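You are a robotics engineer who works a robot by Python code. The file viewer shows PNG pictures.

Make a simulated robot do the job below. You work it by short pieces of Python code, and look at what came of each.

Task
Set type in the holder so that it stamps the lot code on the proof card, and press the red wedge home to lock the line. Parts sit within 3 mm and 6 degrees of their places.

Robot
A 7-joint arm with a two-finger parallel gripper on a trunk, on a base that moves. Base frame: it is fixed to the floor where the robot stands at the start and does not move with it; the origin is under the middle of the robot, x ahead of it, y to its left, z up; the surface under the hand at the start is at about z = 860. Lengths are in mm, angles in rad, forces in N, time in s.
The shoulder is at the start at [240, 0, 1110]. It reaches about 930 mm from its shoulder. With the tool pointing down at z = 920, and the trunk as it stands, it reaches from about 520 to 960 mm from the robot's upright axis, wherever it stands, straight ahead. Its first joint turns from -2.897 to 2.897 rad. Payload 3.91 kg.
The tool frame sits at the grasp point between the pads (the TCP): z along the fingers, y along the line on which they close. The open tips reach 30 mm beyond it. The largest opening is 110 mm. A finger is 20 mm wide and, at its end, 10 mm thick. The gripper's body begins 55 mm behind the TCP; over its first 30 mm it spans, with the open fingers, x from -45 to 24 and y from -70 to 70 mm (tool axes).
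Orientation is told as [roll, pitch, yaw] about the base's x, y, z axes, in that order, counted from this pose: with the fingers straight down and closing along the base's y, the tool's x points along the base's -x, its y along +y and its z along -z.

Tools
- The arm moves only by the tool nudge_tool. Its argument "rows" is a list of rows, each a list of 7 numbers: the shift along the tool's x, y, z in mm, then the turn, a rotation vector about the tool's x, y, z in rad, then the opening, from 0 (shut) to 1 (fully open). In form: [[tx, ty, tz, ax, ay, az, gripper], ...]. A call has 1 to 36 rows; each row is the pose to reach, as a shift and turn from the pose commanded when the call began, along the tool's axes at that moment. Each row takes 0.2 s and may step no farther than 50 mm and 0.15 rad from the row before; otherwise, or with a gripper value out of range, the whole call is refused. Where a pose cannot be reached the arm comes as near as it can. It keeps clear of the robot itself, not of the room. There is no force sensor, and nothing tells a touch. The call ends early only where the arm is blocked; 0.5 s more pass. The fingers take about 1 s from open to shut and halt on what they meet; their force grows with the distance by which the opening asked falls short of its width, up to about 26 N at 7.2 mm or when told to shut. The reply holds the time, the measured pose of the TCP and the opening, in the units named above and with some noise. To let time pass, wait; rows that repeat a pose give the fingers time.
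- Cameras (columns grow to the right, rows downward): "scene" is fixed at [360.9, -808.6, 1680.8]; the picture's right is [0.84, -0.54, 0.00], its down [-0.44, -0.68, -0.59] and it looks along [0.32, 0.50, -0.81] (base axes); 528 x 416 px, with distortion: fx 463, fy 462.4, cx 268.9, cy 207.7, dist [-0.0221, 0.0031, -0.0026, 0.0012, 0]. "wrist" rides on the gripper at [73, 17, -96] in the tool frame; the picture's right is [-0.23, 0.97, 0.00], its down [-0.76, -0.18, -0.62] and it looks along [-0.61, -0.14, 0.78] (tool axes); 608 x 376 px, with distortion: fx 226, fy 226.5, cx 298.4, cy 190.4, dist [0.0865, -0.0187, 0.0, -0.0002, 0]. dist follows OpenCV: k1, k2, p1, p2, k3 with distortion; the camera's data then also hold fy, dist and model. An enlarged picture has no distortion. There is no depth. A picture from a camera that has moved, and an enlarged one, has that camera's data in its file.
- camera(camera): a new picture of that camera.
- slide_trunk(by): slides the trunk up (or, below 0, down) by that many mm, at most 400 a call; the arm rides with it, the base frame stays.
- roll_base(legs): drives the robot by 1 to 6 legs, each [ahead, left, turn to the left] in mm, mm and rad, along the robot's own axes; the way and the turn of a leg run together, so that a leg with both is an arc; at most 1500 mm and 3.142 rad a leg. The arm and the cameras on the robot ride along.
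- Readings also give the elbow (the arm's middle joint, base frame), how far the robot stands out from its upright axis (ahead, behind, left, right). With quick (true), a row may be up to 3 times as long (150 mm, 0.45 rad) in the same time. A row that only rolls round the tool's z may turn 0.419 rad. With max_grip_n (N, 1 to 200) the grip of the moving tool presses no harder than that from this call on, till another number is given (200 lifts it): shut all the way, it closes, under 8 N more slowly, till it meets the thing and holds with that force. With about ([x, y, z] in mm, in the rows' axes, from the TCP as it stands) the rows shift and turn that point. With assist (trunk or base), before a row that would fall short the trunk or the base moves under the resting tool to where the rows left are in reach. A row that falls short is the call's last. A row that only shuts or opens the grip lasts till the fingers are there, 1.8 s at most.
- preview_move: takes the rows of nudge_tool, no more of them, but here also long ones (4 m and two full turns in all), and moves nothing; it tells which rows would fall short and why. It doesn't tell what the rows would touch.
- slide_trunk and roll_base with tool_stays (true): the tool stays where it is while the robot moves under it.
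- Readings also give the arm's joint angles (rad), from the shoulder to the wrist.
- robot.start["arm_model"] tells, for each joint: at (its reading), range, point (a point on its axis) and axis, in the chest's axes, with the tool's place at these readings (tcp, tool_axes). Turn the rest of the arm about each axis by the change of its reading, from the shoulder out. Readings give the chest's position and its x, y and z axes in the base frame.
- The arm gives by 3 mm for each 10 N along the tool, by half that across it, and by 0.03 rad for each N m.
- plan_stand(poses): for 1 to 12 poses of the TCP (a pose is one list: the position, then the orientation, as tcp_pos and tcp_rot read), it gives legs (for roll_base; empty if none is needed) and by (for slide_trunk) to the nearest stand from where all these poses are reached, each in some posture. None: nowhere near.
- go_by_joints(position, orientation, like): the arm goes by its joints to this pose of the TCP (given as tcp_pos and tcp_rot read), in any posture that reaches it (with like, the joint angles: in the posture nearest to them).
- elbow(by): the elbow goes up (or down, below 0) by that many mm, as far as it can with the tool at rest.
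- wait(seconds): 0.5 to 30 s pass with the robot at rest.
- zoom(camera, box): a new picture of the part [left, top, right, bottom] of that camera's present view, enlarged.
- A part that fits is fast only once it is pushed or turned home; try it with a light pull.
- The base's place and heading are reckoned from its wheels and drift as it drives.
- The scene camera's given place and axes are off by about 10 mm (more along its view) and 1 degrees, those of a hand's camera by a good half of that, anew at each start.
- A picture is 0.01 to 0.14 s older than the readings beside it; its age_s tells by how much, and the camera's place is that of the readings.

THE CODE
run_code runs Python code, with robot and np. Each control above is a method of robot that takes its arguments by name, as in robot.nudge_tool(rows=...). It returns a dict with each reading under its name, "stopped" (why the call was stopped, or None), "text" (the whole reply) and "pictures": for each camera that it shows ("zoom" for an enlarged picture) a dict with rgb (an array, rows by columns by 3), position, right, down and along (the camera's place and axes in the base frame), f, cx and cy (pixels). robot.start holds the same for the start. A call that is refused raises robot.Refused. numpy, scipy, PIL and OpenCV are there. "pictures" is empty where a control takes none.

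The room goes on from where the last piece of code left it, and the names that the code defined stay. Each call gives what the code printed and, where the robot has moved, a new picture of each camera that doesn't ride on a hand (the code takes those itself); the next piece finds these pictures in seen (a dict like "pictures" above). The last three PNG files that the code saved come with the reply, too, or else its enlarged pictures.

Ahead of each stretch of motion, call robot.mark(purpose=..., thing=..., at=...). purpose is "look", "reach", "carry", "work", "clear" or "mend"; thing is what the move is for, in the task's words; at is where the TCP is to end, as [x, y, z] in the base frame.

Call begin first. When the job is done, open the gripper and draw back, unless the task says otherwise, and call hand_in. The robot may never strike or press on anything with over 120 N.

Request:
begin()

```text
The code runs in /workdir/runs/start0.
t: 0.0
tcp_pos: [500.6, -175.0, 1162.8]
tcp_rot: [0.0, 0.0, 0.0]
gripper_width: 110.0
joint angles: [-0.581, 1.883, 0.948, 2.145, 0.946, 1.874, 1.379]
elbow: [535.2, 161.6, 1239.6]
trunk travel left (down, up): [-625.0, 57.0]
robot x, y, heading: [1.2, 0.2, -0.0]
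stands out: [608.0, 340.0, 340.0, 340.0]
chest position: [140.1, 1.4, 1110.3]
chest axes: [[1.0, 0.0, 0.0], [0.0, 1.0, 0.0], [0.0, 0.0, 1.0]]
at 0 s; pictures: scene
```

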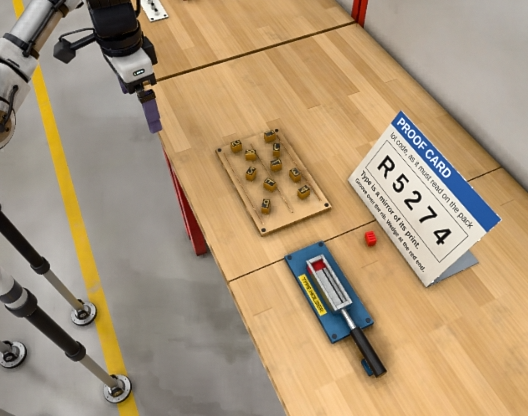

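```python
from PIL import Image
print(robot.start.keys())
print(robot.start['arm_model'])
def save(p,name):
    Image.fromarray(np.asarray(p['rgb']).astype(np.uint8)).save(name)
r1=robot.zoom(camera='scene',box=[205,115,345,245])
r2=robot.zoom(camera='scene',box=[270,220,410,385])
r3=robot.zoom(camera='scene',box=[340,100,510,295])
for i,r in enumerate([r1,r2,r3]):
    p=r['pictures']['zoom']; save(p,f'z{i}.png'); print({k:v for k,v in p.items() if k!='rgb'},p['rgb'].shape)
```

```text
dict_keys(['stopped', 'text', 't', 'tcp_pos', 'tcp_rot', 'gripper_width', 'joint angles', 'elbow', 'trunk travel left (down, up)', 'robot x, y, heading', 'stands out', 'chest position', 'chest axes', 'pictures', 'arm_model'])
{'at': [-0.58119, 1.88269, 0.94841, 2.14449, 0.94667, 1.87448, 1.37916], 'range': [[-2.86234, 2.86234], [-1.15192, 2.16421], [-2.56563, 2.56563], [0.03491, 2.56563], [-2.86234, 2.86234], [-2.00713, 2.00713], [-3.00197, 3.00197]], 'point': [[100.0, 0.0, 100.0], [100.0, 0.0, 0.0], [185.9, 56.4, 33.1], [396.8, 160.7, 130.1], [405.0, 53.4, 184.3], [360.4, -175.8, 257.6], [360.5, -175.9, 187.6]], 'axis': [[0.0, 0.0, -1.0], [0.5491, -0.8358, 0.0], [0.7954, 0.5226, 0.3069], [0.5285, -0.3503, -0.7733], [-0.1825, -0.9365, 0.2994], [0.9816, -0.1908, 0.0016], [0.0015, -0.0007, -1.0]], 'slides': [False, False, False, False, False, False, False], 'tcp': [360.7, -176.0, 52.6], 'tool_axes': [[-1.0, 0.0004, -0.0015], [0.0004, 1.0, -0.0007], [0.0015, -0.0007, -1.0]]}
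{'position': array([ 360.9, -808.6, 1680.8]), 'right': array([ 0.839 , -0.5441,  0.    ]), 'down': array([-0.4383, -0.6759, -0.5924]), 'along': array([ 0.3223,  0.4971, -0.8056]), 'f': 1488.5, 'cx': 244.3, 'cy': 298.2, 'age_s': 0.098} (419, 528, 3)
{'position': array([ 360.9, -808.6, 1680.8]), 'right': array([ 0.839 , -0.5441,  0.    ]), 'down': array([-0.4383, -0.6759, -0.5924]), 'along': array([ 0.3223,  0.4971, -0.8056]), 'f': 1162.6, 'cx': 84.4, 'cy': -31.1, 'age_s': 0.098} (419, 528, 3)
{'position': array([ 360.9, -808.6, 1680.8]), 'right': array([ 0.839 , -0.5441,  0.    ]), 'down': array([-0.4383, -0.6759, -0.5924]), 'along': array([ 0.3223,  0.4971, -0.8056]), 'f': 987.3, 'cx': -58.8, 'cy': 230.1, 'age_s': 0.098} (419, 528, 3)
at 0 s; pictures: z0.png, z1.png, z2.png
```

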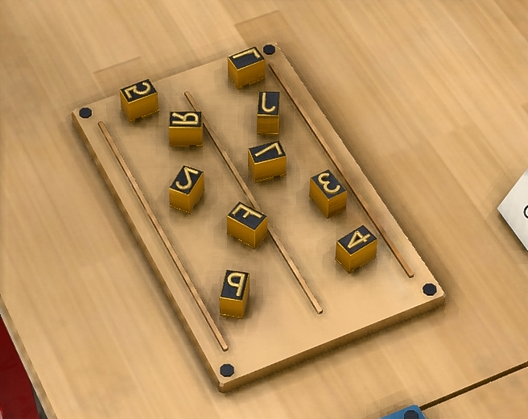

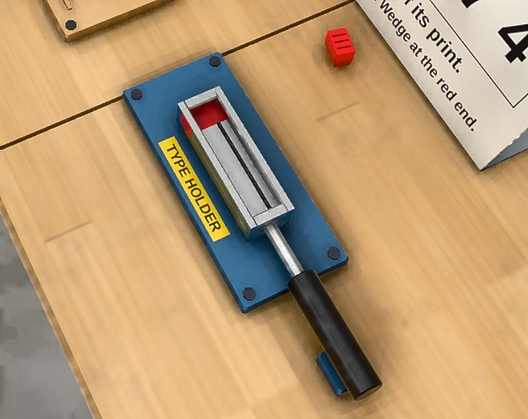

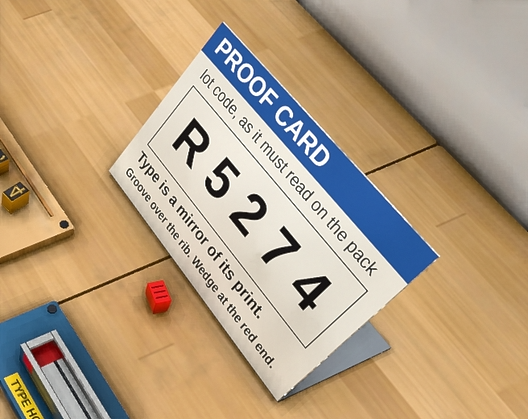

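```python
def zoom(cam,box,name=None):
    p=robot.zoom(camera=cam,box=box)['pictures']['zoom']
    if name: save(p,name)
    return p
zA=zoom('scene',[222,120,302,183],'z0.png')
zB=zoom('scene',[240,160,320,223],'z1.png')
zC=zoom('scene',[290,245,380,316],'z2.png')
```

```text
at 0 s; pictures: z0.png, z1.png, z2.png
```

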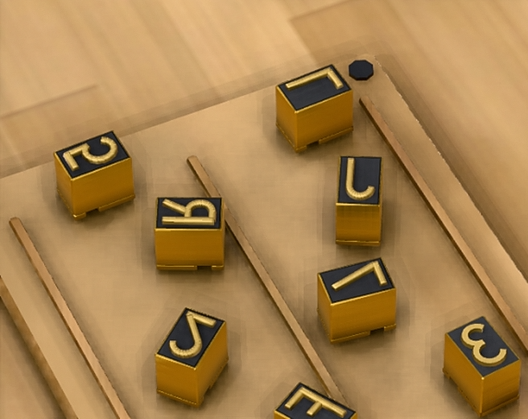

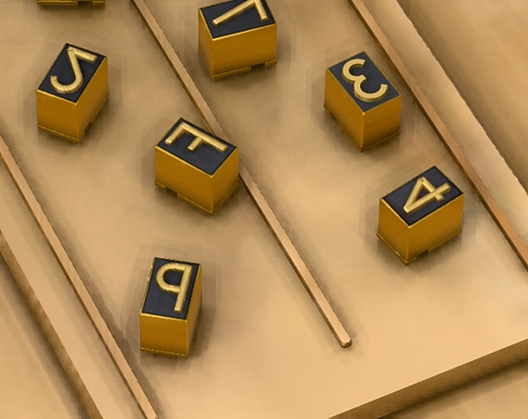

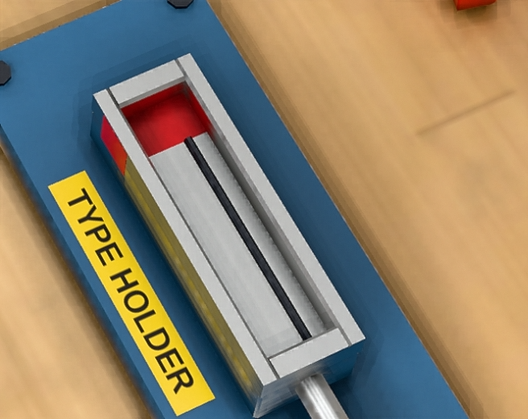

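```python
w=robot.camera(camera='wrist'); pw=w['pictures']['wrist']; save(pw,'z0.png'); print({k:v for k,v in pw.items() if k!='rgb'})
zD=zoom('scene',[345,215,395,260],'z1.png')
zE=zoom('scene',[110,40,200,150],'z2.png')
print(w['text'])
```

```text
{'position': array([ 428.5, -158.8, 1258.1]), 'right': array([2.281e-01, 9.737e-01, 7.000e-04]), 'down': array([ 0.7609, -0.1787,  0.6238]), 'along': array([ 0.6074, -0.1418, -0.7816]), 'f': 226.0, 'cx': 298.4, 'cy': 190.4, 'fy': 226.5, 'dist': array([ 0.0865, -0.0187,  0.    , -0.0002,  0.    ]), 'model': 'radial', 'age_s': 0.02}
taken
at 0 s; pictures: z0.png, z1.png, z2.png
```

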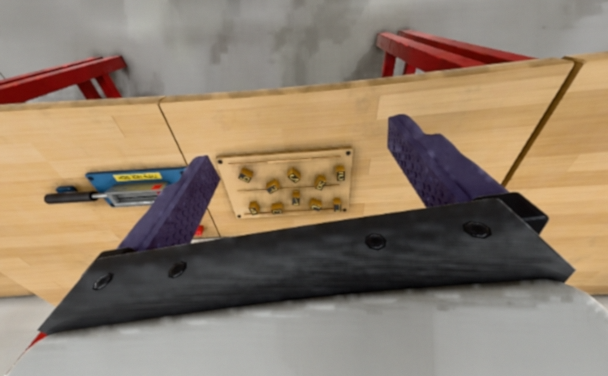

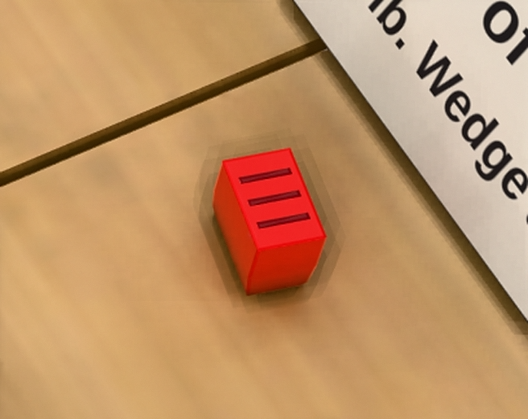

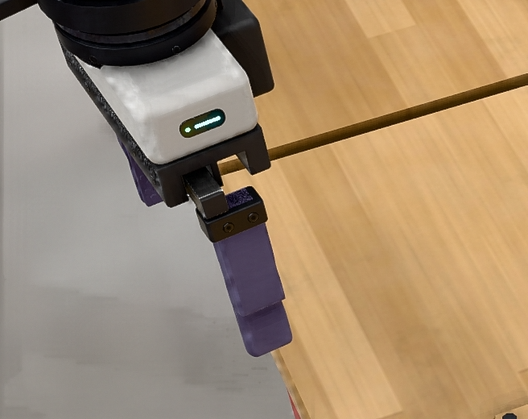

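```python
wA=zoom('wrist',[210,135,365,230],'z0.png')
wB=zoom('wrist',[75,150,215,245],'z1.png')
for p in (wA,wB): print({k:v for k,v in p.items() if k!='rgb'},p['rgb'].shape)
ps=robot.camera(camera='scene')['pictures']['scene']; print({k:v for k,v in ps.items() if k!='rgb'})
```

```text
{'position': array([ 428.5, -158.8, 1258.1]), 'right': array([2.281e-01, 9.737e-01, 7.000e-04]), 'down': array([ 0.7609, -0.1787,  0.6238]), 'along': array([ 0.6074, -0.1418, -0.7816]), 'f': 895.4, 'cx': 345.8, 'cy': 219.5, 'age_s': 0.02} (378, 608, 3)
{'position': array([ 428.5, -158.8, 1258.1]), 'right': array([2.281e-01, 9.737e-01, 7.000e-04]), 'down': array([ 0.7609, -0.1787,  0.6238]), 'along': array([ 0.6074, -0.1418, -0.7816]), 'f': 913.8, 'cx': 895.2, 'cy': 160.5, 'age_s': 0.02} (378, 608, 3)
{'position': array([ 360.9, -808.6, 1680.8]), 'right': array([ 0.839 , -0.5441,  0.    ]), 'down': array([-0.4383, -0.6759, -0.5924]), 'along': array([ 0.3223,  0.4971, -0.8056]), 'f': 463.0, 'cx': 268.9, 'cy': 207.7, 'fy': 462.4, 'dist': array([-0.0221,  0.0031, -0.0026,  0.0012,  0.    ]), 'model': 'radial', 'age_s': 0.098}
at 0 s; pictures: z0.png, z1.png
```

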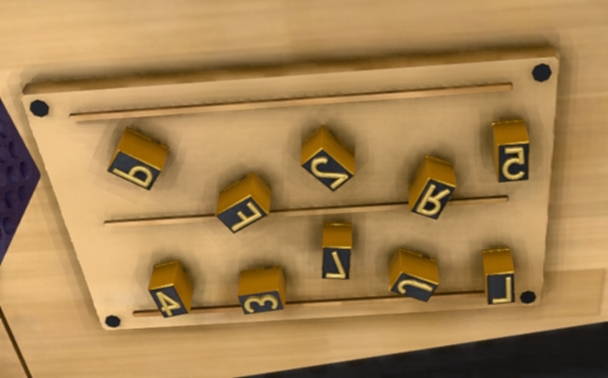

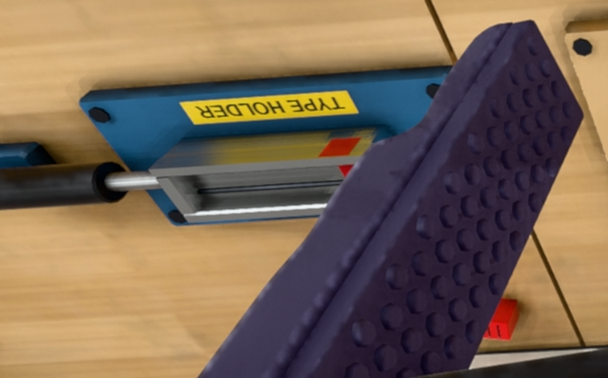

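```python
import cv2
from scipy.optimize import least_squares
from scipy.spatial.transform import Rotation as Rot
sT=r1['pictures']['zoom']; sH=r2['pictures']['zoom']
def Rm(p):
    R=np.array([p['right'],p['down'],p['along']],float)
    U,_,V=np.linalg.svd(R); return U@V
def ray(p,uv):
    d=Rm(p).T@np.array([(uv[0]-p['cx'])/p['f'],(uv[1]-p['cy'])/p.get('fy',p['f']),1.0]); return np.array(p['position'],float),d/np.linalg.norm(d)
def onz(p,uv,z):
    o,d=ray(p,uv); return o+d*(z-o[2])/d[2]
def proj(p,X):
    X=np.atleast_2d(X); c=(X-np.array(p['position']))@Rm(p).T
    return np.c_[p['cx']+p['f']*c[:,0]/c[:,2],p['cy']+p.get('fy',p['f'])*c[:,1]/c[:,2]]
def tri(obs):
    A=np.zeros((3,3));b=np.zeros(3)
    for p,uv in obs:
        o,d=ray(p,uv);M=np.eye(3)-np.outer(d,d);A+=M;b+=M@o
    X=np.linalg.solve(A,b)
    return X,[np.linalg.norm(np.cross(X-ray(p,uv)[0],ray(p,uv)[1])) for p,uv in obs]
def dark(p,uv,r=10,th=None):
    g=np.asarray(p['rgb']).astype(float)[...,0]
    x,y=int(round(uv[0])),int(round(uv[1])); s=g[y-r:y+r+1,x-r:x+r+1]
    t=(np.percentile(s,5)+np.percentile(s,75))/2
    m=(s<t).astype(np.uint8); n,l=cv2.connectedComponents(m); m=l==l[r,r]
    yy,xx=np.nonzero(m); return np.array([xx.mean()+x-r,yy.mean()+y-r])
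S=[(85,113),(269,49),(430,289),(227,370)]; W=[(542,73),(528,298),(112,321),(39,108)]
S=[dark(sT,s) for s in S]; W=[dark(wA,s,14) for s in W]
for s,w_ in zip(S,W):
    print(s.round(1),w_.round(1),tri([(sT,s),(wA,w_)]), onz(sT,s,868).round(1), onz(wA,w_,868).round(1))
def topview(p,z,xr,yr,s=3):
    xs=np.arange(xr[1],xr[0],-1/s); ys=np.arange(yr[1],yr[0],-1/s)
    Y,X=np.meshgrid(ys,xs); P=np.c_[X.ravel(),Y.ravel(),np.full(X.size,z)]
    uv=proj(p,P).astype(np.float32)
    return cv2.remap(np.asarray(p['rgb']).astype(np.uint8),uv[:,0].reshape(X.shape),uv[:,1].reshape(X.shape),cv2.INTER_CUBIC)
```

```text
[ 85.1 112.5] [541.2  72.3] (array([ 666.85035827, -113.33544639,  878.65761708]), [np.float64(8.723448467320868), np.float64(8.723448467321157)]) [680.  -98.1 868. ] [ 663.4 -114.6  868. ]
[268.6  49.4] [527.5 296.7] (array([ 816.01438107, -134.2589287 ,  878.39655027]), [np.float64(9.20164804104372), np.float64(9.201648041043649)]) [ 831.7 -117.   868. ] [ 814.1 -137.1  868. ]
[429.2 289.2] [112.4 321. ] (array([ 778.89641054, -380.90616624,  879.51207615]), [np.float64(9.891946356868292), np.float64(9.891946356868296)]) [ 795.8 -369.2  868. ] [ 776.4 -386.9  868. ]
[226.5 370. ] [ 39. 108.] (array([ 630.68835868, -359.32716396,  879.10821298]), [np.float64(9.563654561055365), np.float64(9.563654561055422)]) [ 644.6 -349.7  868. ] [ 625.7 -364.5  868. ]
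at 0 s; pictures: none, as the robot has not moved
```

```python
a=topview(sT,888,(620,840),(-390,-80),3); Image.fromarray(a).save('z0.png')
a=topview(wA,888,(610,830),(-400,-90),3); Image.fromarray(a).save('z1.png')
a=topview(zC,895,(630,750),(-600,-430),5); Image.fromarray(a).save('z2.png')
```

```text
at 0 s; pictures: z0.png, z1.png, z2.png
```

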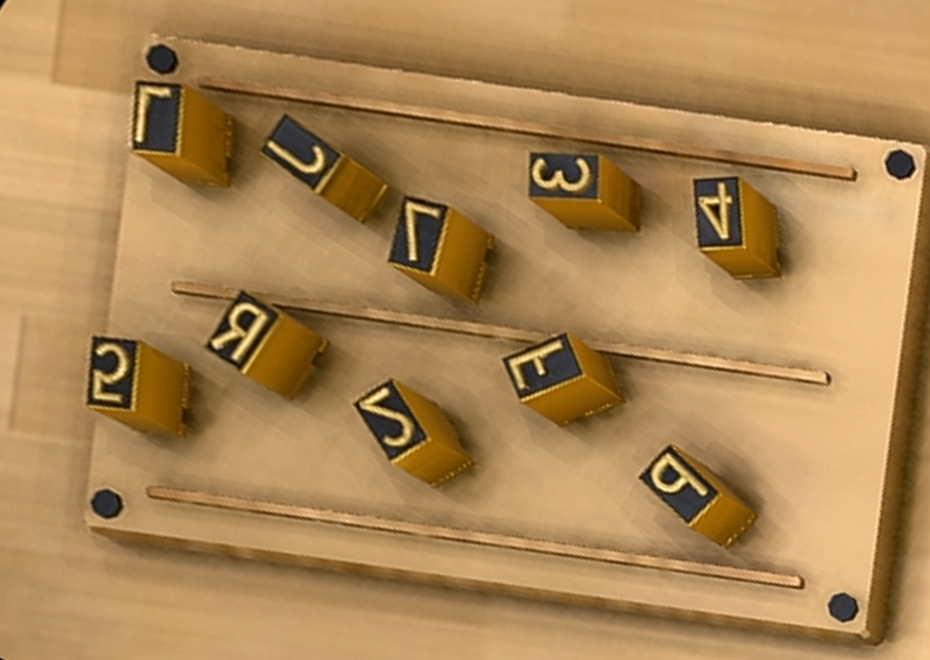

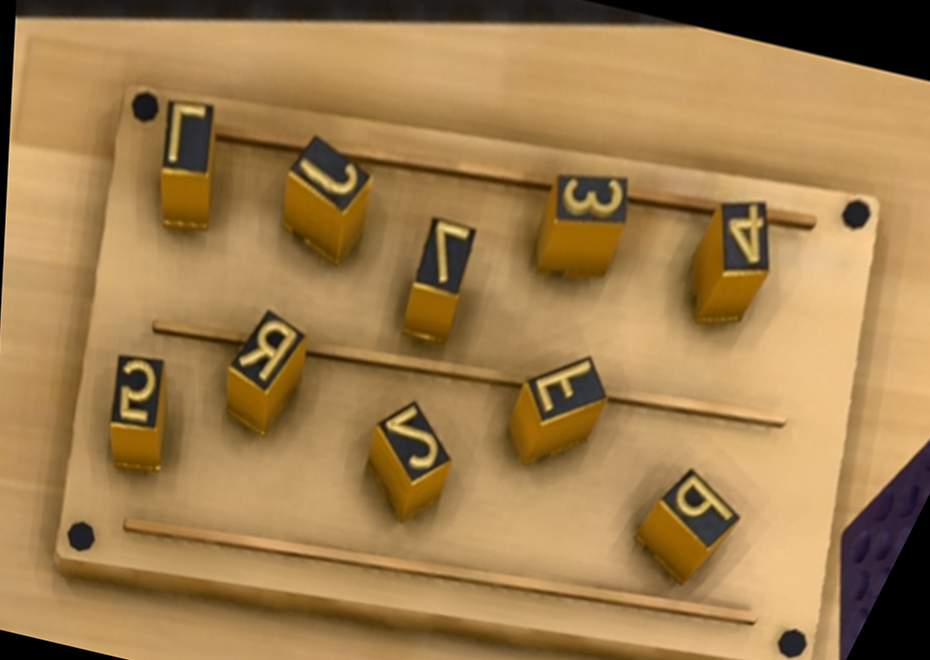

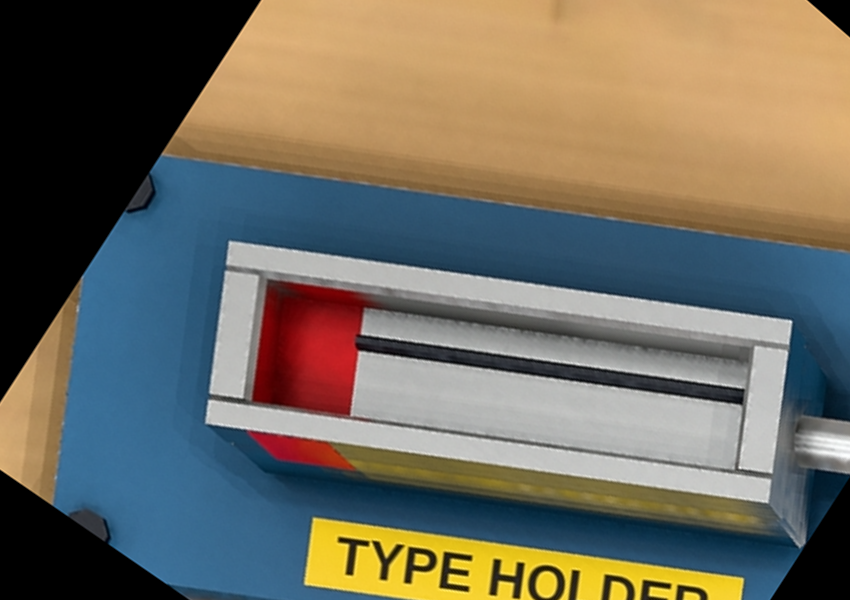

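```python
fL=zoom('wrist',[130,140,270,260],'z0.png')
fR=zoom('wrist',[370,100,520,220],'z1.png')
fS=zoom('scene',[120,80,190,140],'z2.png')
for p in (fL,fR,fS): print({k:v for k,v in p.items() if k in('f','cx','cy')})
tcp=np.array(robot.start['tcp_pos']); print(tcp)
for nm,p in (('fL',fL),('fR',fR),('fS',fS)):
    for sy in (-1,1):
        pts=np.array([[sx*10,sy*yy,-30] for yy in (55,65) for sx in (-1,1)])+tcp
        print(nm,sy,proj(p,pts).round(0).tolist())
```

```text
{'f': 718.3, 'cx': 605.9, 'cy': 158.7}
{'f': 725.4, 'cx': -144.1, 'cy': 283.6}
{'f': 3213.0, 'cx': 1056.7, 'cy': 888.8}
[ 500.6 -175.  1162.8]
fL -1 [[334.0, 69.0], [375.0, 145.0], [289.0, 79.0], [334.0, 153.0]]
fL 1 [[892.0, -50.0], [891.0, 45.0], [950.0, -62.0], [943.0, 34.0]]
fR -1 [[-419.0, 193.0], [-377.0, 270.0], [-464.0, 203.0], [-419.0, 278.0]]
fR 1 [[145.0, 73.0], [144.0, 168.0], [203.0, 60.0], [197.0, 158.0]]
fS -1 [[198.0, 375.0], [275.0, 343.0], [215.0, 400.0], [292.0, 368.0]]
fS 1 [[22.0, 120.0], [95.0, 92.0], [7.0, 98.0], [80.0, 71.0]]
at 0 s; pictures: z0.png, z1.png, z2.png
```

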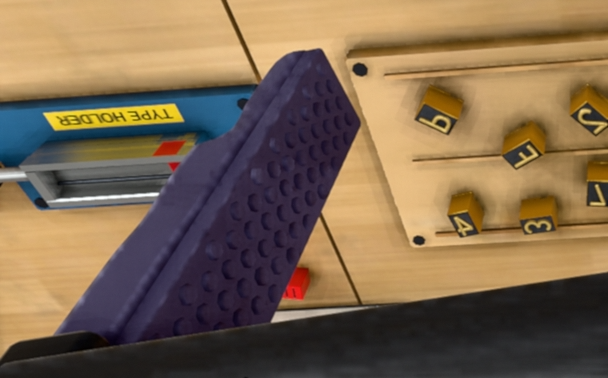

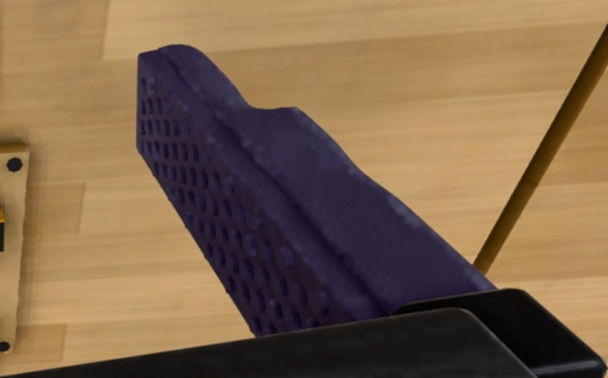

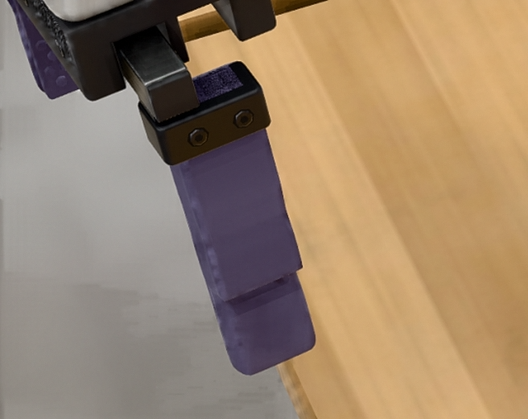

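```python
R0=np.array([[-1,0,0],[0,1,0],[0,0,-1.0]])
def Rtool(rpy): return Rot.from_euler('xyz',rpy).as_matrix()@R0
print(robot.start['tcp_rot'], robot.start['text'])
# nominal mount from the start picture
Rt=Rtool(robot.start['tcp_rot'])
print('mount',Rt.T@(pw['position']-tcp), (Rm(pw)@Rt).round(4))
def crop(p,uv,r=25,s=6):
    M=np.array([[s,0,-(uv[0]-r)*s],[0,s,-(uv[1]-r)*s]],float)
    im=cv2.warpAffine(np.asarray(p['rgb']).astype(np.uint8),M,(2*r*s,2*r*s),flags=cv2.INTER_CUBIC)
    cv2.drawMarker(im,(r*s,r*s),(0,255,0),cv2.MARKER_CROSS,14,1); return im
def sheet(ims,name,n=4):
    while len(ims)%n: ims=ims+[np.zeros_like(ims[0])]
    Image.fromarray(np.vstack([np.hstack(ims[i:i+n]) for i in range(0,len(ims),n)])).save(name)
sheet([crop(fL,(321,49),20),crop(fL,(361,124),20),crop(fR,(138,54),20),crop(fR,(137,147),20),crop(fS,(237,378),20),crop(fS,(318,350),20),crop(fS,(47,100),20),crop(wB,(433,91),20)],'z0.png')
```

```text
[0.0, 0.0, 0.0] t: 0.0
tcp_pos: [500.6, -175.0, 1162.8]
tcp_rot: [0.0, 0.0, 0.0]
gripper_width: 110.0
joint angles: [-0.581, 1.883, 0.948, 2.145, 0.946, 1.874, 1.379]
elbow: [535.2, 161.6, 1239.6]
trunk travel left (down, up): [-625.0, 57.0]
robot x, y, heading: [1.2, 0.2, -0.0]
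stands out: [608.0, 340.0, 340.0, 340.0]
chest position: [140.1, 1.4, 1110.3]
chest axes: [[1.0, 0.0, 0.0], [0.0, 1.0, 0.0], [0.0, 0.0, 1.0]]
mount [ 72.1  16.2 -95.3] [[-2.281e-01  9.736e-01 -7.000e-04]
 [-7.609e-01 -1.787e-01 -6.238e-01]
 [-6.074e-01 -1.418e-01  7.816e-01]]
at 0 s; pictures: z0.png
```

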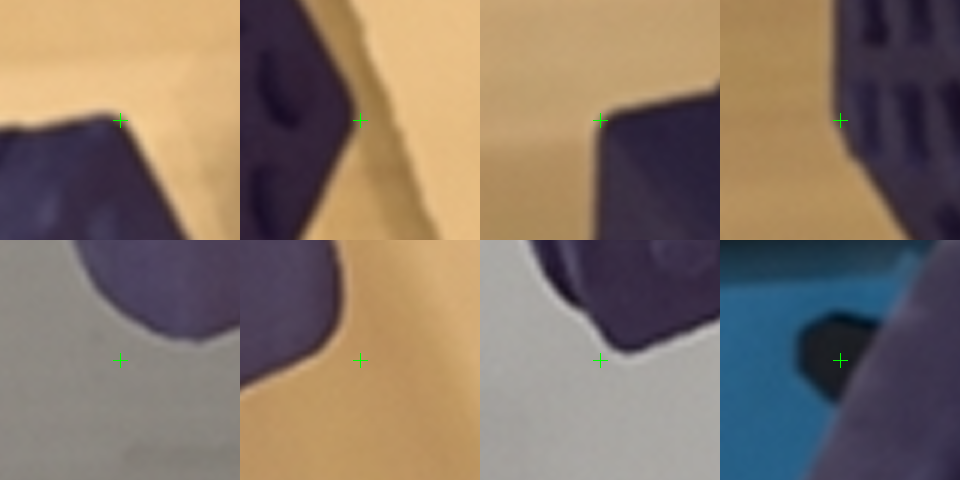

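```python
mp=np.array([73,17,-96.0])
al=np.array([-0.6074,-0.1418,0.7816]); al/=np.linalg.norm(al); ri=np.array([-0.2281,0.9736,0]); ri-=al*(ri@al); ri/=np.linalg.norm(ri)
mR=np.array([ri,np.cross(al,ri),al])   # rows: cam axes in tool frame
def toolpose(p):
    Rt=Rm(p).T@mR; return np.array(p['position'])-Rt@mp,Rt
def corr(p,c,dv=None):
    q=dict(p); R=Rm(p); pos=np.array(p['position'],float)
    if dv is not None:
        t,Rt=toolpose(p); dR=Rot.from_rotvec(dv[3:]).as_matrix(); pos=t+dv[:3]+dR@(pos-t); R=R@dR.T
    q['position']=pos+R.T@c[:3]; R2=Rot.from_rotvec(c[3:]).as_matrix()@R
    q['right'],q['down'],q['along']=R2; return q
obs=[]  # (name, cam, viewid, pic, uv, sigma)
for i in range(4):
    obs+= [(f'ts{i}','s',None,sT,S[i],0.5),(f'ts{i}','w',0,wA,W[i],0.5)]
def darkb(p,uv,r=10):
    q=dict(p); q['rgb']=np.asarray(p['rgb'])[...,::-1]; return dark(q,uv,r)
for i,uv in enumerate([(136,94),(214,61),(334,253),(249,294)]): obs.append((f'hs{i}','s',None,sH,darkb(sH,uv,8),0.7))
obs+=[('hs3','w',0,wB,darkb(wB,(99,115),12),0.7),('hs0','w',0,wB,np.array([434,90.5]),1.5)]
# block-top corners and holder rim corners
fing=[(fL,(320.5,47.5),(10,-55,30)),(fL,(360.8,122.5),(-10,-55,30)),(fR,(137.3,53),(10,55,30)),(fR,(136.5,148),(-10,55,30))]
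fingS=[(fS,(240,379),(10,-65,30),0),(fS,(317,348),(-10,-65,30),0)]
views={0:pw}
def BA(verbose=True):
    names=sorted({o[0] for o in obs}); vids=sorted(views)
    X0=[]
    for n in names:
        oo=[(o[3],o[4]) for o in obs if o[0]==n]
        X0.append(tri(oo)[0] if len({tuple(o[0]['position']) for o in oo})>1 else onz(oo[0][0],oo[0][1],870))
    x0=np.r_[np.zeros(12+6*len(vids)),np.ravel(X0)]
    def un(x): return x[:6],x[6:12],dict(zip(vids,x[12:12+6*len(vids)].reshape(-1,6))),dict(zip(names,x[12+6*len(vids):].reshape(-1,3)))
    def res(x):
        cs,cw,dv,P=un(x); r=[cs/np.array([8,8,14,.012,.012,.012]),cw/np.array([4,4,6,.008,.008,.008])]
        for v in vids: r.append(dv[v]/np.array([.4,.4,.4,.0012,.0012,.0012]))
        cache={}
        for n,c,v,p,uv,sg in obs:
            if id(p) not in cache: cache[id(p)]=corr(p,cs) if c=='s' else corr(p,cw,dv[v])
            r.append((proj(cache[id(p)],P[n])[0]-uv)/sg)
        for p,uv,X in fing:
            t,Rt=toolpose(p); r.append((proj(corr(p,cw),t+Rt@np.array(X))[0]-uv)/(p['f']/720*2.0))
        for p,uv,X,v in fingS:
            t,Rt=toolpose(views[v]); r.append((proj(corr(p,cs),t+dv[v][:3]+Rt@np.array(X))[0]-uv)/(p['f']/3213*6))
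        for g in levels:
            z=np.array([P[n][2] for n in names if n.startswith(g)])
            if len(z): r.append((z-z.mean())/0.1)
        return np.concatenate(r)
    s=least_squares(res,x0,x_scale='jac'); cs,cw,dv,P=un(s.x)
    if verbose:
        print('cost',2*s.cost,'dof',len(s.fun)-len(s.x)); sd=np.sqrt(np.diag(np.linalg.inv(s.jac.T@s.jac))); _,_,_,SP=un(sd)
        print('cs',cs.round(4),'cw',cw.round(4),'sd',sd[6:12].round(4))
        for n in names: print(n,P[n].round(2),SP[n].round(2))
    return cs,cw,dv,P
levels=['ts','hs']
np.set_printoptions(suppress=True,linewidth=160)
cs,cw,dv,P=BA()
```

```text
cost 11.332179763649336 dof 24
cs [-1.0461 -3.9518 -5.2345  0.0151  0.0047 -0.0064] cw [ 1.3093  4.045   2.7107  0.0018 -0.0031  0.0086] sd [0.7591 0.5914 0.5054 0.0037 0.0045 0.0028]
hs0 [ 638.19 -445.31  874.86] [2.67 3.15 3.92]
hs1 [ 708.83 -454.82  874.86] [3.54 3.39 3.92]
hs2 [ 683.67 -633.01  874.86] [3.48 5.23 3.92]
hs3 [ 613.57 -623.05  874.85] [2.74 5.   3.93]
ts0 [ 664.74 -114.42  874.69] [2.71 1.53 3.58]
ts1 [ 813.41 -135.25  874.69] [4.35 1.9  3.58]
ts2 [ 779.03 -381.92  874.69] [4.   2.85 3.58]
ts3 [ 630.21 -361.09  874.68] [2.37 2.32 3.57]
at 0 s; pictures: none, as the robot has not moved
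```

```python
def CS(p): return corr(p,cs)
def CW(p,v=None): return corr(p,cw,dv.get(v) if v is not None else None)
def topmask(im):
    im=im.astype(float); return ((im[...,2]/(im[...,0]+1)>0.75)&(im.sum(2)<330)).astype(np.float32)
best=[]
for z in np.arange(890,912,1.0):
    a=topmask(topview(CS(sT),z,(640,810),(-360,-110),2)); b=topmask(topview(CW(wA,0),z,(640,810),(-360,-110),2))
    best.append((z,round(float((a*b).sum()/np.sqrt(a.sum()*b.sum())),3)))
print(best)
zt=max(best,key=lambda t:t[1])[0]
def grid(im,xr,yr,s,step=10):
    im=im.copy()
    for x in range(int(np.ceil(xr[0]/step))*step,int(xr[1])+1,step):
        v=int(round((xr[1]-x)*s)); cv2.line(im,(0,v),(6,v),(255,255,255),1); cv2.putText(im,str(x),(8,v+4),0,0.35,(255,255,255),1)
    for y in range(int(np.ceil(yr[0]/step))*step,int(yr[1])+1,step):
        u=int(round((yr[1]-y)*s)); cv2.line(im,(u,0),(u,6),(255,255,255),1)
        if s*step>=35 or y%(2*step)==0: cv2.putText(im,str(y),(u-16,18),0,0.35,(255,255,255),1)
    return im
xr,yr=(630,820),(-380,-100)
a=topview(CS(sT),zt,xr,yr,3.5); b=topview(CW(wA,0),zt,xr,yr,3.5)
Image.fromarray(grid((a//2+b//2),xr,yr,3.5)).save('z0.png')
```

```text
[(np.float64(890.0), 0.199), (np.float64(891.0), 0.227), (np.float64(892.0), 0.271), (np.float64(893.0), 0.348), (np.float64(894.0), 0.458), (np.float64(895.0), 0.612), (np.float64(896.0), 0.762), (np.float64(897.0), 0.717), (np.float64(898.0), 0.563), (np.float64(899.0), 0.429), (np.float64(900.0), 0.318), (np.float64(901.0), 0.237), (np.float64(902.0), 0.191), (np.float64(903.0), 0.161), (np.float64(904.0), 0.131), (np.float64(905.0), 0.106), (np.float64(906.0), 0.088), (np.float64(907.0), 0.068), (np.float64(908.0), 0.059), (np.float64(909.0), 0.044), (np.float64(910.0), 0.023), (np.float64(911.0), 0.003)]
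at 0 s; pictures: z0.png
```

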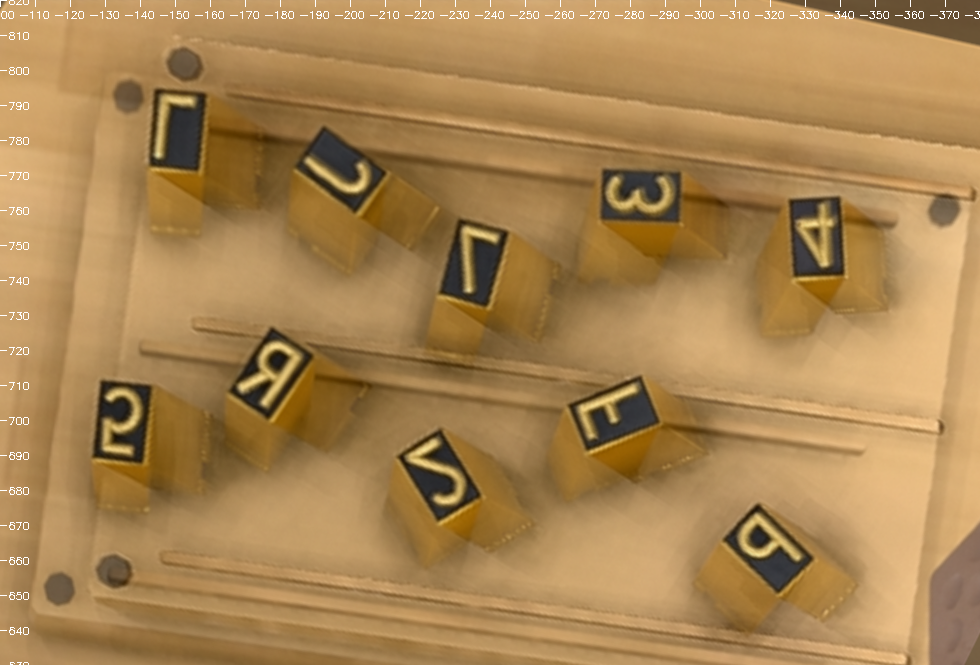

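```python
def fitrect(p,z,c,s=8,R=20):
    xr=(c[0]-R,c[0]+R); yr=(c[1]-R,c[1]+R); im=topview(p,z,xr,yr,s)
    m=topmask(im).astype(np.uint8); m=cv2.morphologyEx(m,cv2.MORPH_OPEN,np.ones((3,3),np.uint8))
    yy,xx=np.nonzero(m); k=(yy-R*s)**2+(xx-R*s)**2<(17*s)**2
    (u,v),(a,b),ang=cv2.minAreaRect(np.c_[xx[k],yy[k]].astype(np.float32))
    if a<b: a,b,ang=b,a,ang+90
    d=np.array([-np.sin(np.radians(ang)),-np.cos(np.radians(ang))]); th=(np.degrees(np.arctan2(d[1],d[0]))+90)%180-90
    return np.array([xr[1]-v/s,yr[1]-u/s,th,a/s,b/s])
guess={'R':(713,-177),'5':(699,-135),'2':(684,-225),'7':(745,-235),'4':(752,-333),'L':(783,-151),'J':(771,-198),'3':(764,-283),'F':(702,-275),'P':(663,-319)}
for k,c in guess.items():
    print(k,fitrect(CS(sT),896.3,c).round(1),fitrect(CW(wA,0),896.3,c).round(1))
# holder rim: outer corners
print('rim -y near',tri([(CS(zC),(264,386)),(CW(wB,0),(149,170))]))
print('rim -y far',tri([(CS(zC),(365,339)),(CW(wB,0),(186,219))]))
for z in (885,890):
    print(z,[onz(CS(zC),uv,z).round(1).tolist() for uv in [(94,95),(190,54),(365,339),(264,386)]])
for z in (885,890):
    print('wedge',z,[onz(CS(zD),uv,z).round(1).tolist() for uv in [(223,160),(290,149),(326,237),(259,248)]])
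print('wedge bottom',[onz(CS(zD),uv,863).round(1).tolist() for uv in [(213,210),(248,294),(305,285)]])
sC=r3['pictures']['zoom']
print('card bottom',[onz(CS(sC),uv,863).round(1).tolist() for uv in [(109,172),(277,400),(389,348)]])
for z in (980,1000,1020):print('card top',z,[onz(CS(sC),uv,z).round(1).tolist() for uv in [(223,22),(439,257)]])
```

```text
R [ 714.2 -176.5  -22.1   20.8    4.8] [ 714.3 -175.5  -32.1   20.4    9.1]
5 [ 701.4 -135.2   -6.8   16.6   11.5] [ 699.3 -134.8   -6.4   20.2   12.8]
2 [ 682.5 -226.6   32.5   16.4   12.4] [ 682.4 -226.3   31.    16.9   12.7]
7 [ 743.  -234.7  -15.5   16.2   12.2] [ 743.3 -234.7  -15.8   17.1   13.1]
4 [ 752.4 -333.4    3.3   20.3   12.6] [ 752.2 -333.1    2.7   19.7   12.9]
L [ 786.2 -152.8   -5.2   27.2    8.4] [ 783.3 -146.2   77.3   23.9   18.7]
J [ 771.6 -197.3   54.1   20.1   12.7] [ 771.6 -197.2   52.1   20.8   12.5]
3 [ 764.1 -283.2   88.3   20.4   12.8] [ 763.9 -282.9   87.5   21.2   12.6]
F [ 702.4 -277.5  -68.5   16.5   12. ] [ 699.9 -276.   -68.2   20.4    9.1]
P [ 662.9 -319.5   46.3   20.    12.3] [ 663.  -319.1   45.    20.9   12.5]
rim -y near (array([ 635.93607949, -592.23494364,  901.35713053]), [np.float64(0.21961355172094688), np.float64(0.21961355172097521)])
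rim -y far (array([ 670.4174322 , -597.47729601,  901.40018891]), [np.float64(0.8928637955552172), np.float64(0.8928637955555447)])
885 [[657.5, -474.5, 885.0], [693.9, -479.6, 885.0], [677.9, -592.8, 885.0], [641.4, -587.8, 885.0]]
890 [[655.6, -476.6, 890.0], [691.8, -481.6, 890.0], [675.9, -594.2, 890.0], [639.7, -589.2, 890.0]]
wedge 885 [[798.6, -486.8, 885.0], [812.8, -492.8, 885.0], [804.5, -514.5, 885.0], [790.5, -508.6, 885.0]]
wedge 890 [[795.9, -488.8, 890.0], [810.0, -494.7, 890.0], [801.7, -516.3, 890.0], [787.8, -510.5, 890.0]]
wedge bottom [[800.1, -487.1, 863.0], [792.5, -508.3, 863.0], [804.5, -513.4, 863.0]]
card bottom [[866.8, -347.5, 863.0], [827.1, -640.2, 863.0], [953.0, -658.8, 863.0]]
card top 980 [[1017.5, -322.2, 980.0], [972.2, -642.2, 980.0]]
card top 1000 [[998.9, -335.9, 1000.0], [954.9, -646.8, 1000.0]]
card top 1020 [[980.3, -349.7, 1020.0], [937.6, -651.5, 1020.0]]
at 0 s; pictures: none, as the robot has not moved
```

```python
from scipy.optimize import minimize
from scipy.ndimage import map_coordinates, gaussian_filter
def u2(th): return np.array([np.cos(np.radians(th)),np.sin(np.radians(th))])
def fitrect2(p,z,g,feat=None,fix=None,d=0.35):
    im=np.asarray(p['rgb']).astype(float)
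    F=gaussian_filter(-im[...,0] if feat is None else feat(im),0.6)
    def pts(x,o):
        a,b=x[3]/2+o,x[4]/2+o; t=np.linspace(-.85,.85,30); e=u2(x[2]); n=u2(x[2]+90)
        L=np.r_[np.c_[t*x[3]/2,0*t+b],np.c_[t*x[3]/2,0*t-b],np.c_[0*t+a,t*x[4]/2],np.c_[0*t-a,t*x[4]/2]]
        return np.c_[x[:2]+L[:,:1]*e+L[:,1:]*n,np.full(len(L),z)]
    def val(x,dd):
        i=proj(p,pts(x,-dd)); o=proj(p,pts(x,dd))
        return -(map_coordinates(F,i.T[::-1],order=1)-map_coordinates(F,o.T[::-1],order=1)).mean()
    x=np.array(g,float)
    for dd in (0.9,d):
        n=3 if fix or dd>0.5 else 5
        f=lambda y: val(np.r_[y,x[n:]],dd)
        sim=np.vstack([x[:n],x[:n]+np.diag([.7,.7,2.5,.4,.4][:n])])
        s=minimize(f,x[:n],method='Nelder-Mead',options=dict(initial_simplex=sim,xatol=.01,fatol=.001)); x[:n]=s.x
    return np.r_[x,-s.fun]
guess={'R':(713,-177,-35),'5':(699.3,-135,-5),'2':(684,-225,31),'7':(745,-235,-15),'4':(752,-333,3),'L':(783,-151,0),'J':(771.5,-197.5,53),'3':(764,-283,88),'F':(702,-275.5,-68),'P':(663,-319,45)}
T0={}
for k,c in guess.items():
    a=fitrect2(CS(sT),896.3,(*c,22,14)); b=fitrect2(CW(wA,0),896.3,(*c,22,14)); T0[k]=(a+b)[:3]/2
    print(k,a.round(1),b.round(1))
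cmd_p=tcp.copy(); cmd_R=Rtool([0,0,0])
def Ry(deg): return Rtool([0,0,np.radians(deg)])
def row(p,R,g): return [*(cmd_R.T@(np.array(p)-cmd_p)),*Rot.from_matrix(cmd_R.T@R).as_rotvec(),g]
def rowy(p,yaw,g,y0=0): return [*(cmd_R.T@(np.array(p)-cmd_p)),0,0,-np.radians(yaw-y0),g]
for seq in ([((713,-177,916),55),((660,-560,925),82),((660,-560,925),170),((660,-560,925),262)],[((713,-177,916),55),((660,-560,925),82),((660,-560,925),0),((660,-560,925),-98)],[((713,-177,916),55),((699,-135,916),170),((699,-135,916),265)],[((713,-177,916),55),((699,-135,916),-95)],[((798,-500,905),-21)]):
    r=robot.preview_move(rows=[[float(v) for v in rowy(p,y,0.4)] for p,y in seq]); print(seq,'\n',r['text'])
```

```text
R [ 713.3 -177.6  -32.4   22.2   14.6   41.9] [ 713.3 -177.2  -34.6   22.4   14.5   46.4]
5 [ 699.7 -135.    -6.3   22.4   14.5   49.9] [ 699.3 -134.8   -6.7   22.3   14.6   52.3]
2 [ 684.3 -225.6   32.2   22.6   14.6   50.3] [ 684.1 -225.3   31.2   22.4   14.5   52.7]
7 [ 745.1 -235.3  -15.    22.5   14.5   47.1] [ 745.  -235.2  -16.3   22.5   14.8   42.7]
4 [ 752.3 -333.4    3.4   22.4   14.6   54.7] [ 752.2 -333.1    2.5   22.3   14.8   46.7]
L [ 783.  -150.6   -5.1   22.5   14.8   44.2] [ 783.  -150.6   -5.5   22.6   14.6   39.1]
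J [ 771.6 -197.3   52.3   22.2   14.8   36.9] [ 771.5 -197.1   53.1   22.6   14.6   36.8]
3 [ 764.  -283.1   87.3   22.5   14.3   36.5] [ 763.9 -282.9   88.    22.8   14.9   32.2]
F [ 701.9 -275.4  -68.    22.6   14.6   45.6] [ 701.8 -275.1  -69.1   22.4   14.5   48.5]
P [ 663.3 -319.5   46.3   22.5   14.6   55.1] [ 663.2 -319.2   44.8   22.6   14.6   51.4]
[((713, -177, 916), 55), ((660, -560, 925), 82), ((660, -560, 925), 170), ((660, -560, 925), 262)] 
 every row is in reach
[((713, -177, 916), 55), ((660, -560, 925), 82), ((660, -560, 925), 0), ((660, -560, 925), -98)] 
 would fall short: row 4 (row 4: joint 7 at its end (1 is at the shoulder); short by 0.0 mm and 0.559 rad; another posture of the arm reaches the last pose; with assist the robot looks for a place from which the rows are in reach)
[((713, -177, 916), 55), ((699, -135, 916), 170), ((699, -135, 916), 265)] 
 every row is in reach
[((713, -177, 916), 55), ((699, -135, 916), -95)] 
 would fall short: row 2 (row 2: joint 7 at its end (1 is at the shoulder); short by 9.0 mm and 0.559 rad; another posture of the arm reaches the last pose; with assist the robot looks for a place from which the rows are in reach)
[((798, -500, 905), -21)] 
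 would fall short: row 1 (row 1: the arm is stretched; short by 29.0 mm and 0.017 rad; no clear posture reaches the last pose from here; it does with the base 71.0 mm ahead and -71.0 to the left; it does with the tool turned by [-0.192, -0.489, 0.0] rad about the base axes; with assist the robot looks for a place from which the rows are in reach)
at 0 s; pictures: scene
```

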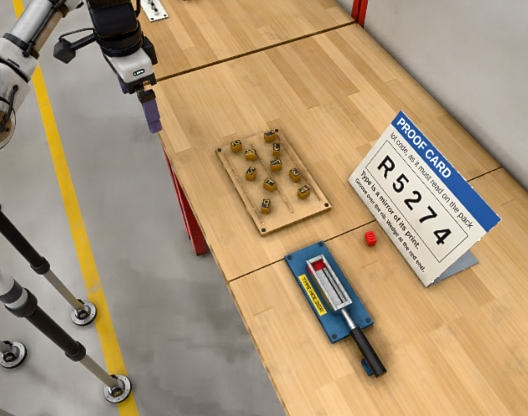

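```python
def wrap(a): return float((np.radians(a)+np.pi)%(2*np.pi)-np.pi)
poses=[[713,-177,916,0,0,wrap(56)],[699,-135,916,0,0,wrap(83)],[684,-225,916,0,0,wrap(301)],[745,-235,916,0,0,wrap(74)],[752,-333,916,0,0,wrap(93)],[655,-575,925,0,0,wrap(82)],[655,-560,925,0,0,wrap(262)],[798,-500,900,0,0,wrap(159)],[798,-500,980,0,0,wrap(159)]]
print(robot.plan_stand(poses=poses)['text'])
# emulate candidate stands by shifting the targets
for sh in [(50,-150),(0,-200),(80,-100),(40,-250)]:
    seq=[((713,-177,916),56),((655,-575,925),82),((699,-135,916),83),((655,-560,925),170),((655,-560,925),262),((684,-225,916),302),((660,-540,925),190),((660,-540,925),82),((798,-500,900),159)]
    rows=[[float(v) for v in rowy((p[0]-sh[0],p[1]-sh[1],p[2]),y,0.4)] for p,y in seq]
    try: print(sh,robot.preview_move(rows=rows[:6])['text'])
    except Exception as e: print(sh,e)
    print(sh,robot.preview_move(rows=[rows[0],rows[-1]])['text'])
print('table edge',[onz(CS(ps),uv,863).round(0).tolist() for uv in [(158,85),(228,280),(288,414)]])
```

```text
legs: [[150.0, -150.0, 0.0]]
by: 0.0
(50, -150) would fall short: row 6 (row 6: joint 2, 7 at its end (1 is at the shoulder); short by 275.0 mm and 0.576 rad; another posture of the arm reaches the last pose; with assist the robot looks for a place from which the rows are in reach)
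(50, -150) every row is in reach
(0, -200) would fall short: row 6 (row 6: joint 2, 7 at its end (1 is at the shoulder); short by 131.0 mm and 0.279 rad; another posture of the arm reaches the last pose; with assist the robot looks for a place from which the rows are in reach)
(0, -200) every row is in reach
(80, -100) would fall short: row 6 (row 6: joint 2, 7 at its end (1 is at the shoulder); short by 299.0 mm and 0.628 rad; another posture of the arm reaches the last pose; with assist the robot looks for a place from which the rows are in reach)
(80, -100) every row is in reach
(40, -250) would fall short: row 6 (row 6: joint 2, 7 at its end (1 is at the shoulder); short by 228.0 mm and 0.489 rad; another posture of the arm reaches the last pose; with assist the robot looks for a place from which the rows are in reach)
(40, -250) every row is in reach
table edge [[648.0, 194.0, 863.0], [513.0, -415.0, 863.0], [472.0, -682.0, 863.0]]
at 0 s; pictures: scene
```

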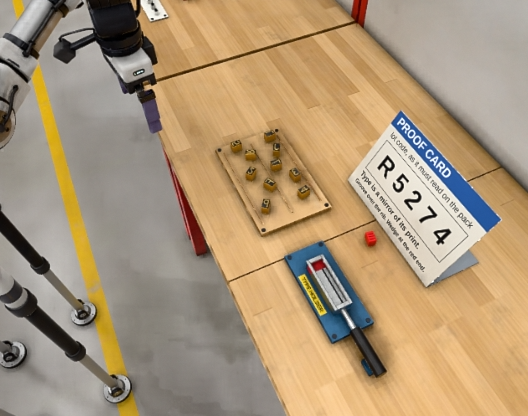

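```python
def pv(seq,sh):
    rows=[[float(v) for v in rowy((p[0]-sh[0],p[1]-sh[1],p[2]),y,0.4)] for p,y in seq]
    try: return robot.preview_move(rows=rows)['text']
    except Exception as e: return str(e)
for sh in [(50,-150),(0,-200),(80,-100),(100,-150),(40,-250)]:
    print(sh)
    print('  ',pv([((713,-177,916),56),((655,-575,925),82),((699,-135,916),83),((655,-560,990),170),((655,-560,925),262),((684,-225,916),122),((660,-540,925),262),((745,-235,916),254),((660,-530,925),262),((752,-333,916),273)],sh))
    print('  ',pv([((713,-177,916),56),((655,-575,925),82),((655,-560,990),170),((660,-530,925),262),((752,-333,916),283),((700,-400,990),180),((660,-510,925),82),((798,-500,980),159),((798,-500,900),159),((660,-490,925),82)],sh))
```

```text
(50, -150)
   every row is in reach
   every row is in reach
(0, -200)
   every row is in reach
   every row is in reach
(80, -100)
   every row is in reach
   would fall short: row 5 (row 5: joint 2, 7 at its end (1 is at the shoulder); short by 97.0 mm and 0.175 rad; another posture of the arm reaches the last pose; with assist the robot looks for a place from which the rows are in reach)
(100, -150)
   would fall short: row 7, 9, 10 (row 7: joint 2, 7 at its end (1 is at the shoulder); short by 3.0 mm and 0.035 rad; another posture of the arm reaches the last pose; with assist the robot looks for a place from which the rows are in reach)
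   would fall short: row 5 (row 5: joint 2, 7 at its end (1 is at the shoulder); short by 205.0 mm and 0.384 rad; another posture of the arm reaches the last pose; with assist the robot looks for a place from which the rows are in reach)
(40, -250)
   every row is in reach
   every row is in reach
at 0 s; pictures: scene
```

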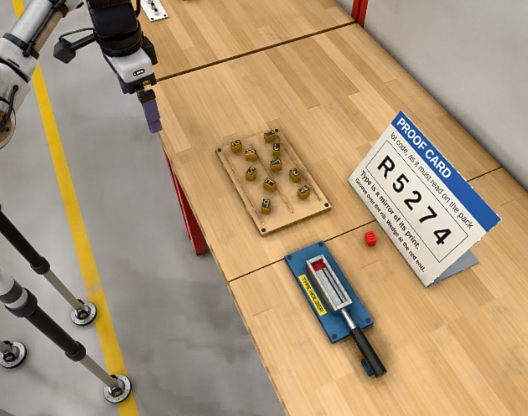

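```python
robot.mark(purpose='reach',thing='type R',at=[500.6,-375.0,1162.8])
r=robot.roll_base(legs=[[0,-200,0]]); print(r['text'])
w=robot.camera(camera='wrist'); pw1=w['pictures']['wrist']; print({k:v for k,v in pw1.items() if k in('position','right','down','along')})
print(toolpose(pw1)[0],Rot.from_matrix(toolpose(pw1)[1]@R0.T).as_euler('xyz'))
save(pw1,'z0.png')
```

```text
t: 2.4
tcp_pos: [501.8, -374.1, 1162.9]
tcp_rot: [-0.002, -0.003, 0.005]
gripper_width: 110.0
joint angles: [-0.581, 1.883, 0.948, 2.145, 0.946, 1.874, 1.379]
elbow: [540.0, -35.3, 1238.6]
trunk travel left (down, up): [-625.0, 57.0]
robot x, y, heading: [0.3, -198.4, 0.001]
stands out: [608.0, 340.0, 340.0, 340.0]
chest position: [141.2, -198.9, 1109.6]
chest axes: [[1.0, 0.0039, 0.0], [-0.0039, 1.0, 0.0002], [0.0, -0.0002, 1.0]]
{'position': array([ 429.6, -356.7, 1257.8]), 'right': array([ 0.2249,  0.9744, -0.0016]), 'down': array([ 0.7611, -0.1747,  0.6246]), 'along': array([ 0.6083, -0.1417, -0.7809])}
[ 502.71142832 -373.69193461 1161.88340495] [-0.00217447 -0.00063278  0.00296602]
at 2 s; pictures: scene, z0.png
```

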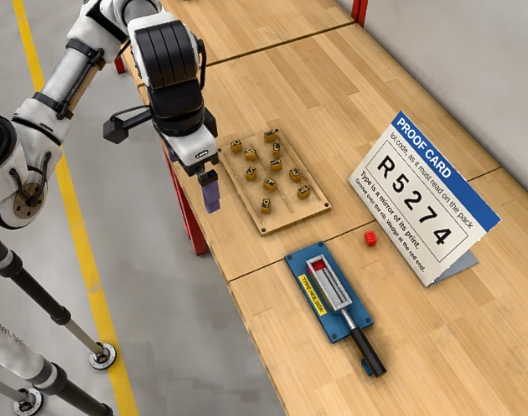

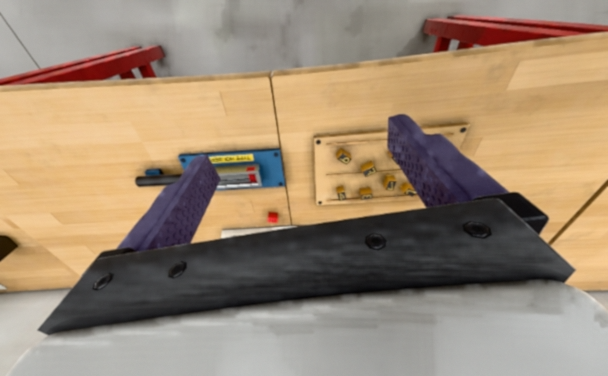

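```python
import time
for i in range(6):
    w=robot.camera(camera='wrist'); p=w['pictures']['wrist']
    print(list(w.keys()) if i==0 else '',w.get('t'),w.get('tcp_pos'),toolpose(p)[0].round(2),Rot.from_matrix(toolpose(p)[1]@R0.T).as_euler('xyz').round(4)); time.sleep(0.1)
w1H=zoom('wrist',[170,140,300,230],'z0.png')
w1T=zoom('wrist',[305,115,480,215],'z1.png')
w1W=zoom('wrist',[225,180,325,242],'z2.png')
fS1=zoom('scene',[170,160,250,223])
```

```text
['stopped', 'text', 'taken', 'pictures'] None None [ 502.71 -373.69 1161.88] [-0.0022 -0.0006  0.003 ]
 None None [ 502.71 -373.69 1161.88] [-0.0022 -0.0006  0.003 ]
 None None [ 502.71 -373.69 1161.88] [-0.0022 -0.0006  0.003 ]
 None None [ 502.71 -373.69 1161.88] [-0.0022 -0.0006  0.003 ]
 None None [ 502.71 -373.69 1161.88] [-0.0022 -0.0006  0.003 ]
 None None [ 502.71 -373.69 1161.88] [-0.0022 -0.0006  0.003 ]
at 2 s; pictures: z0.png, z1.png, z2.png
```

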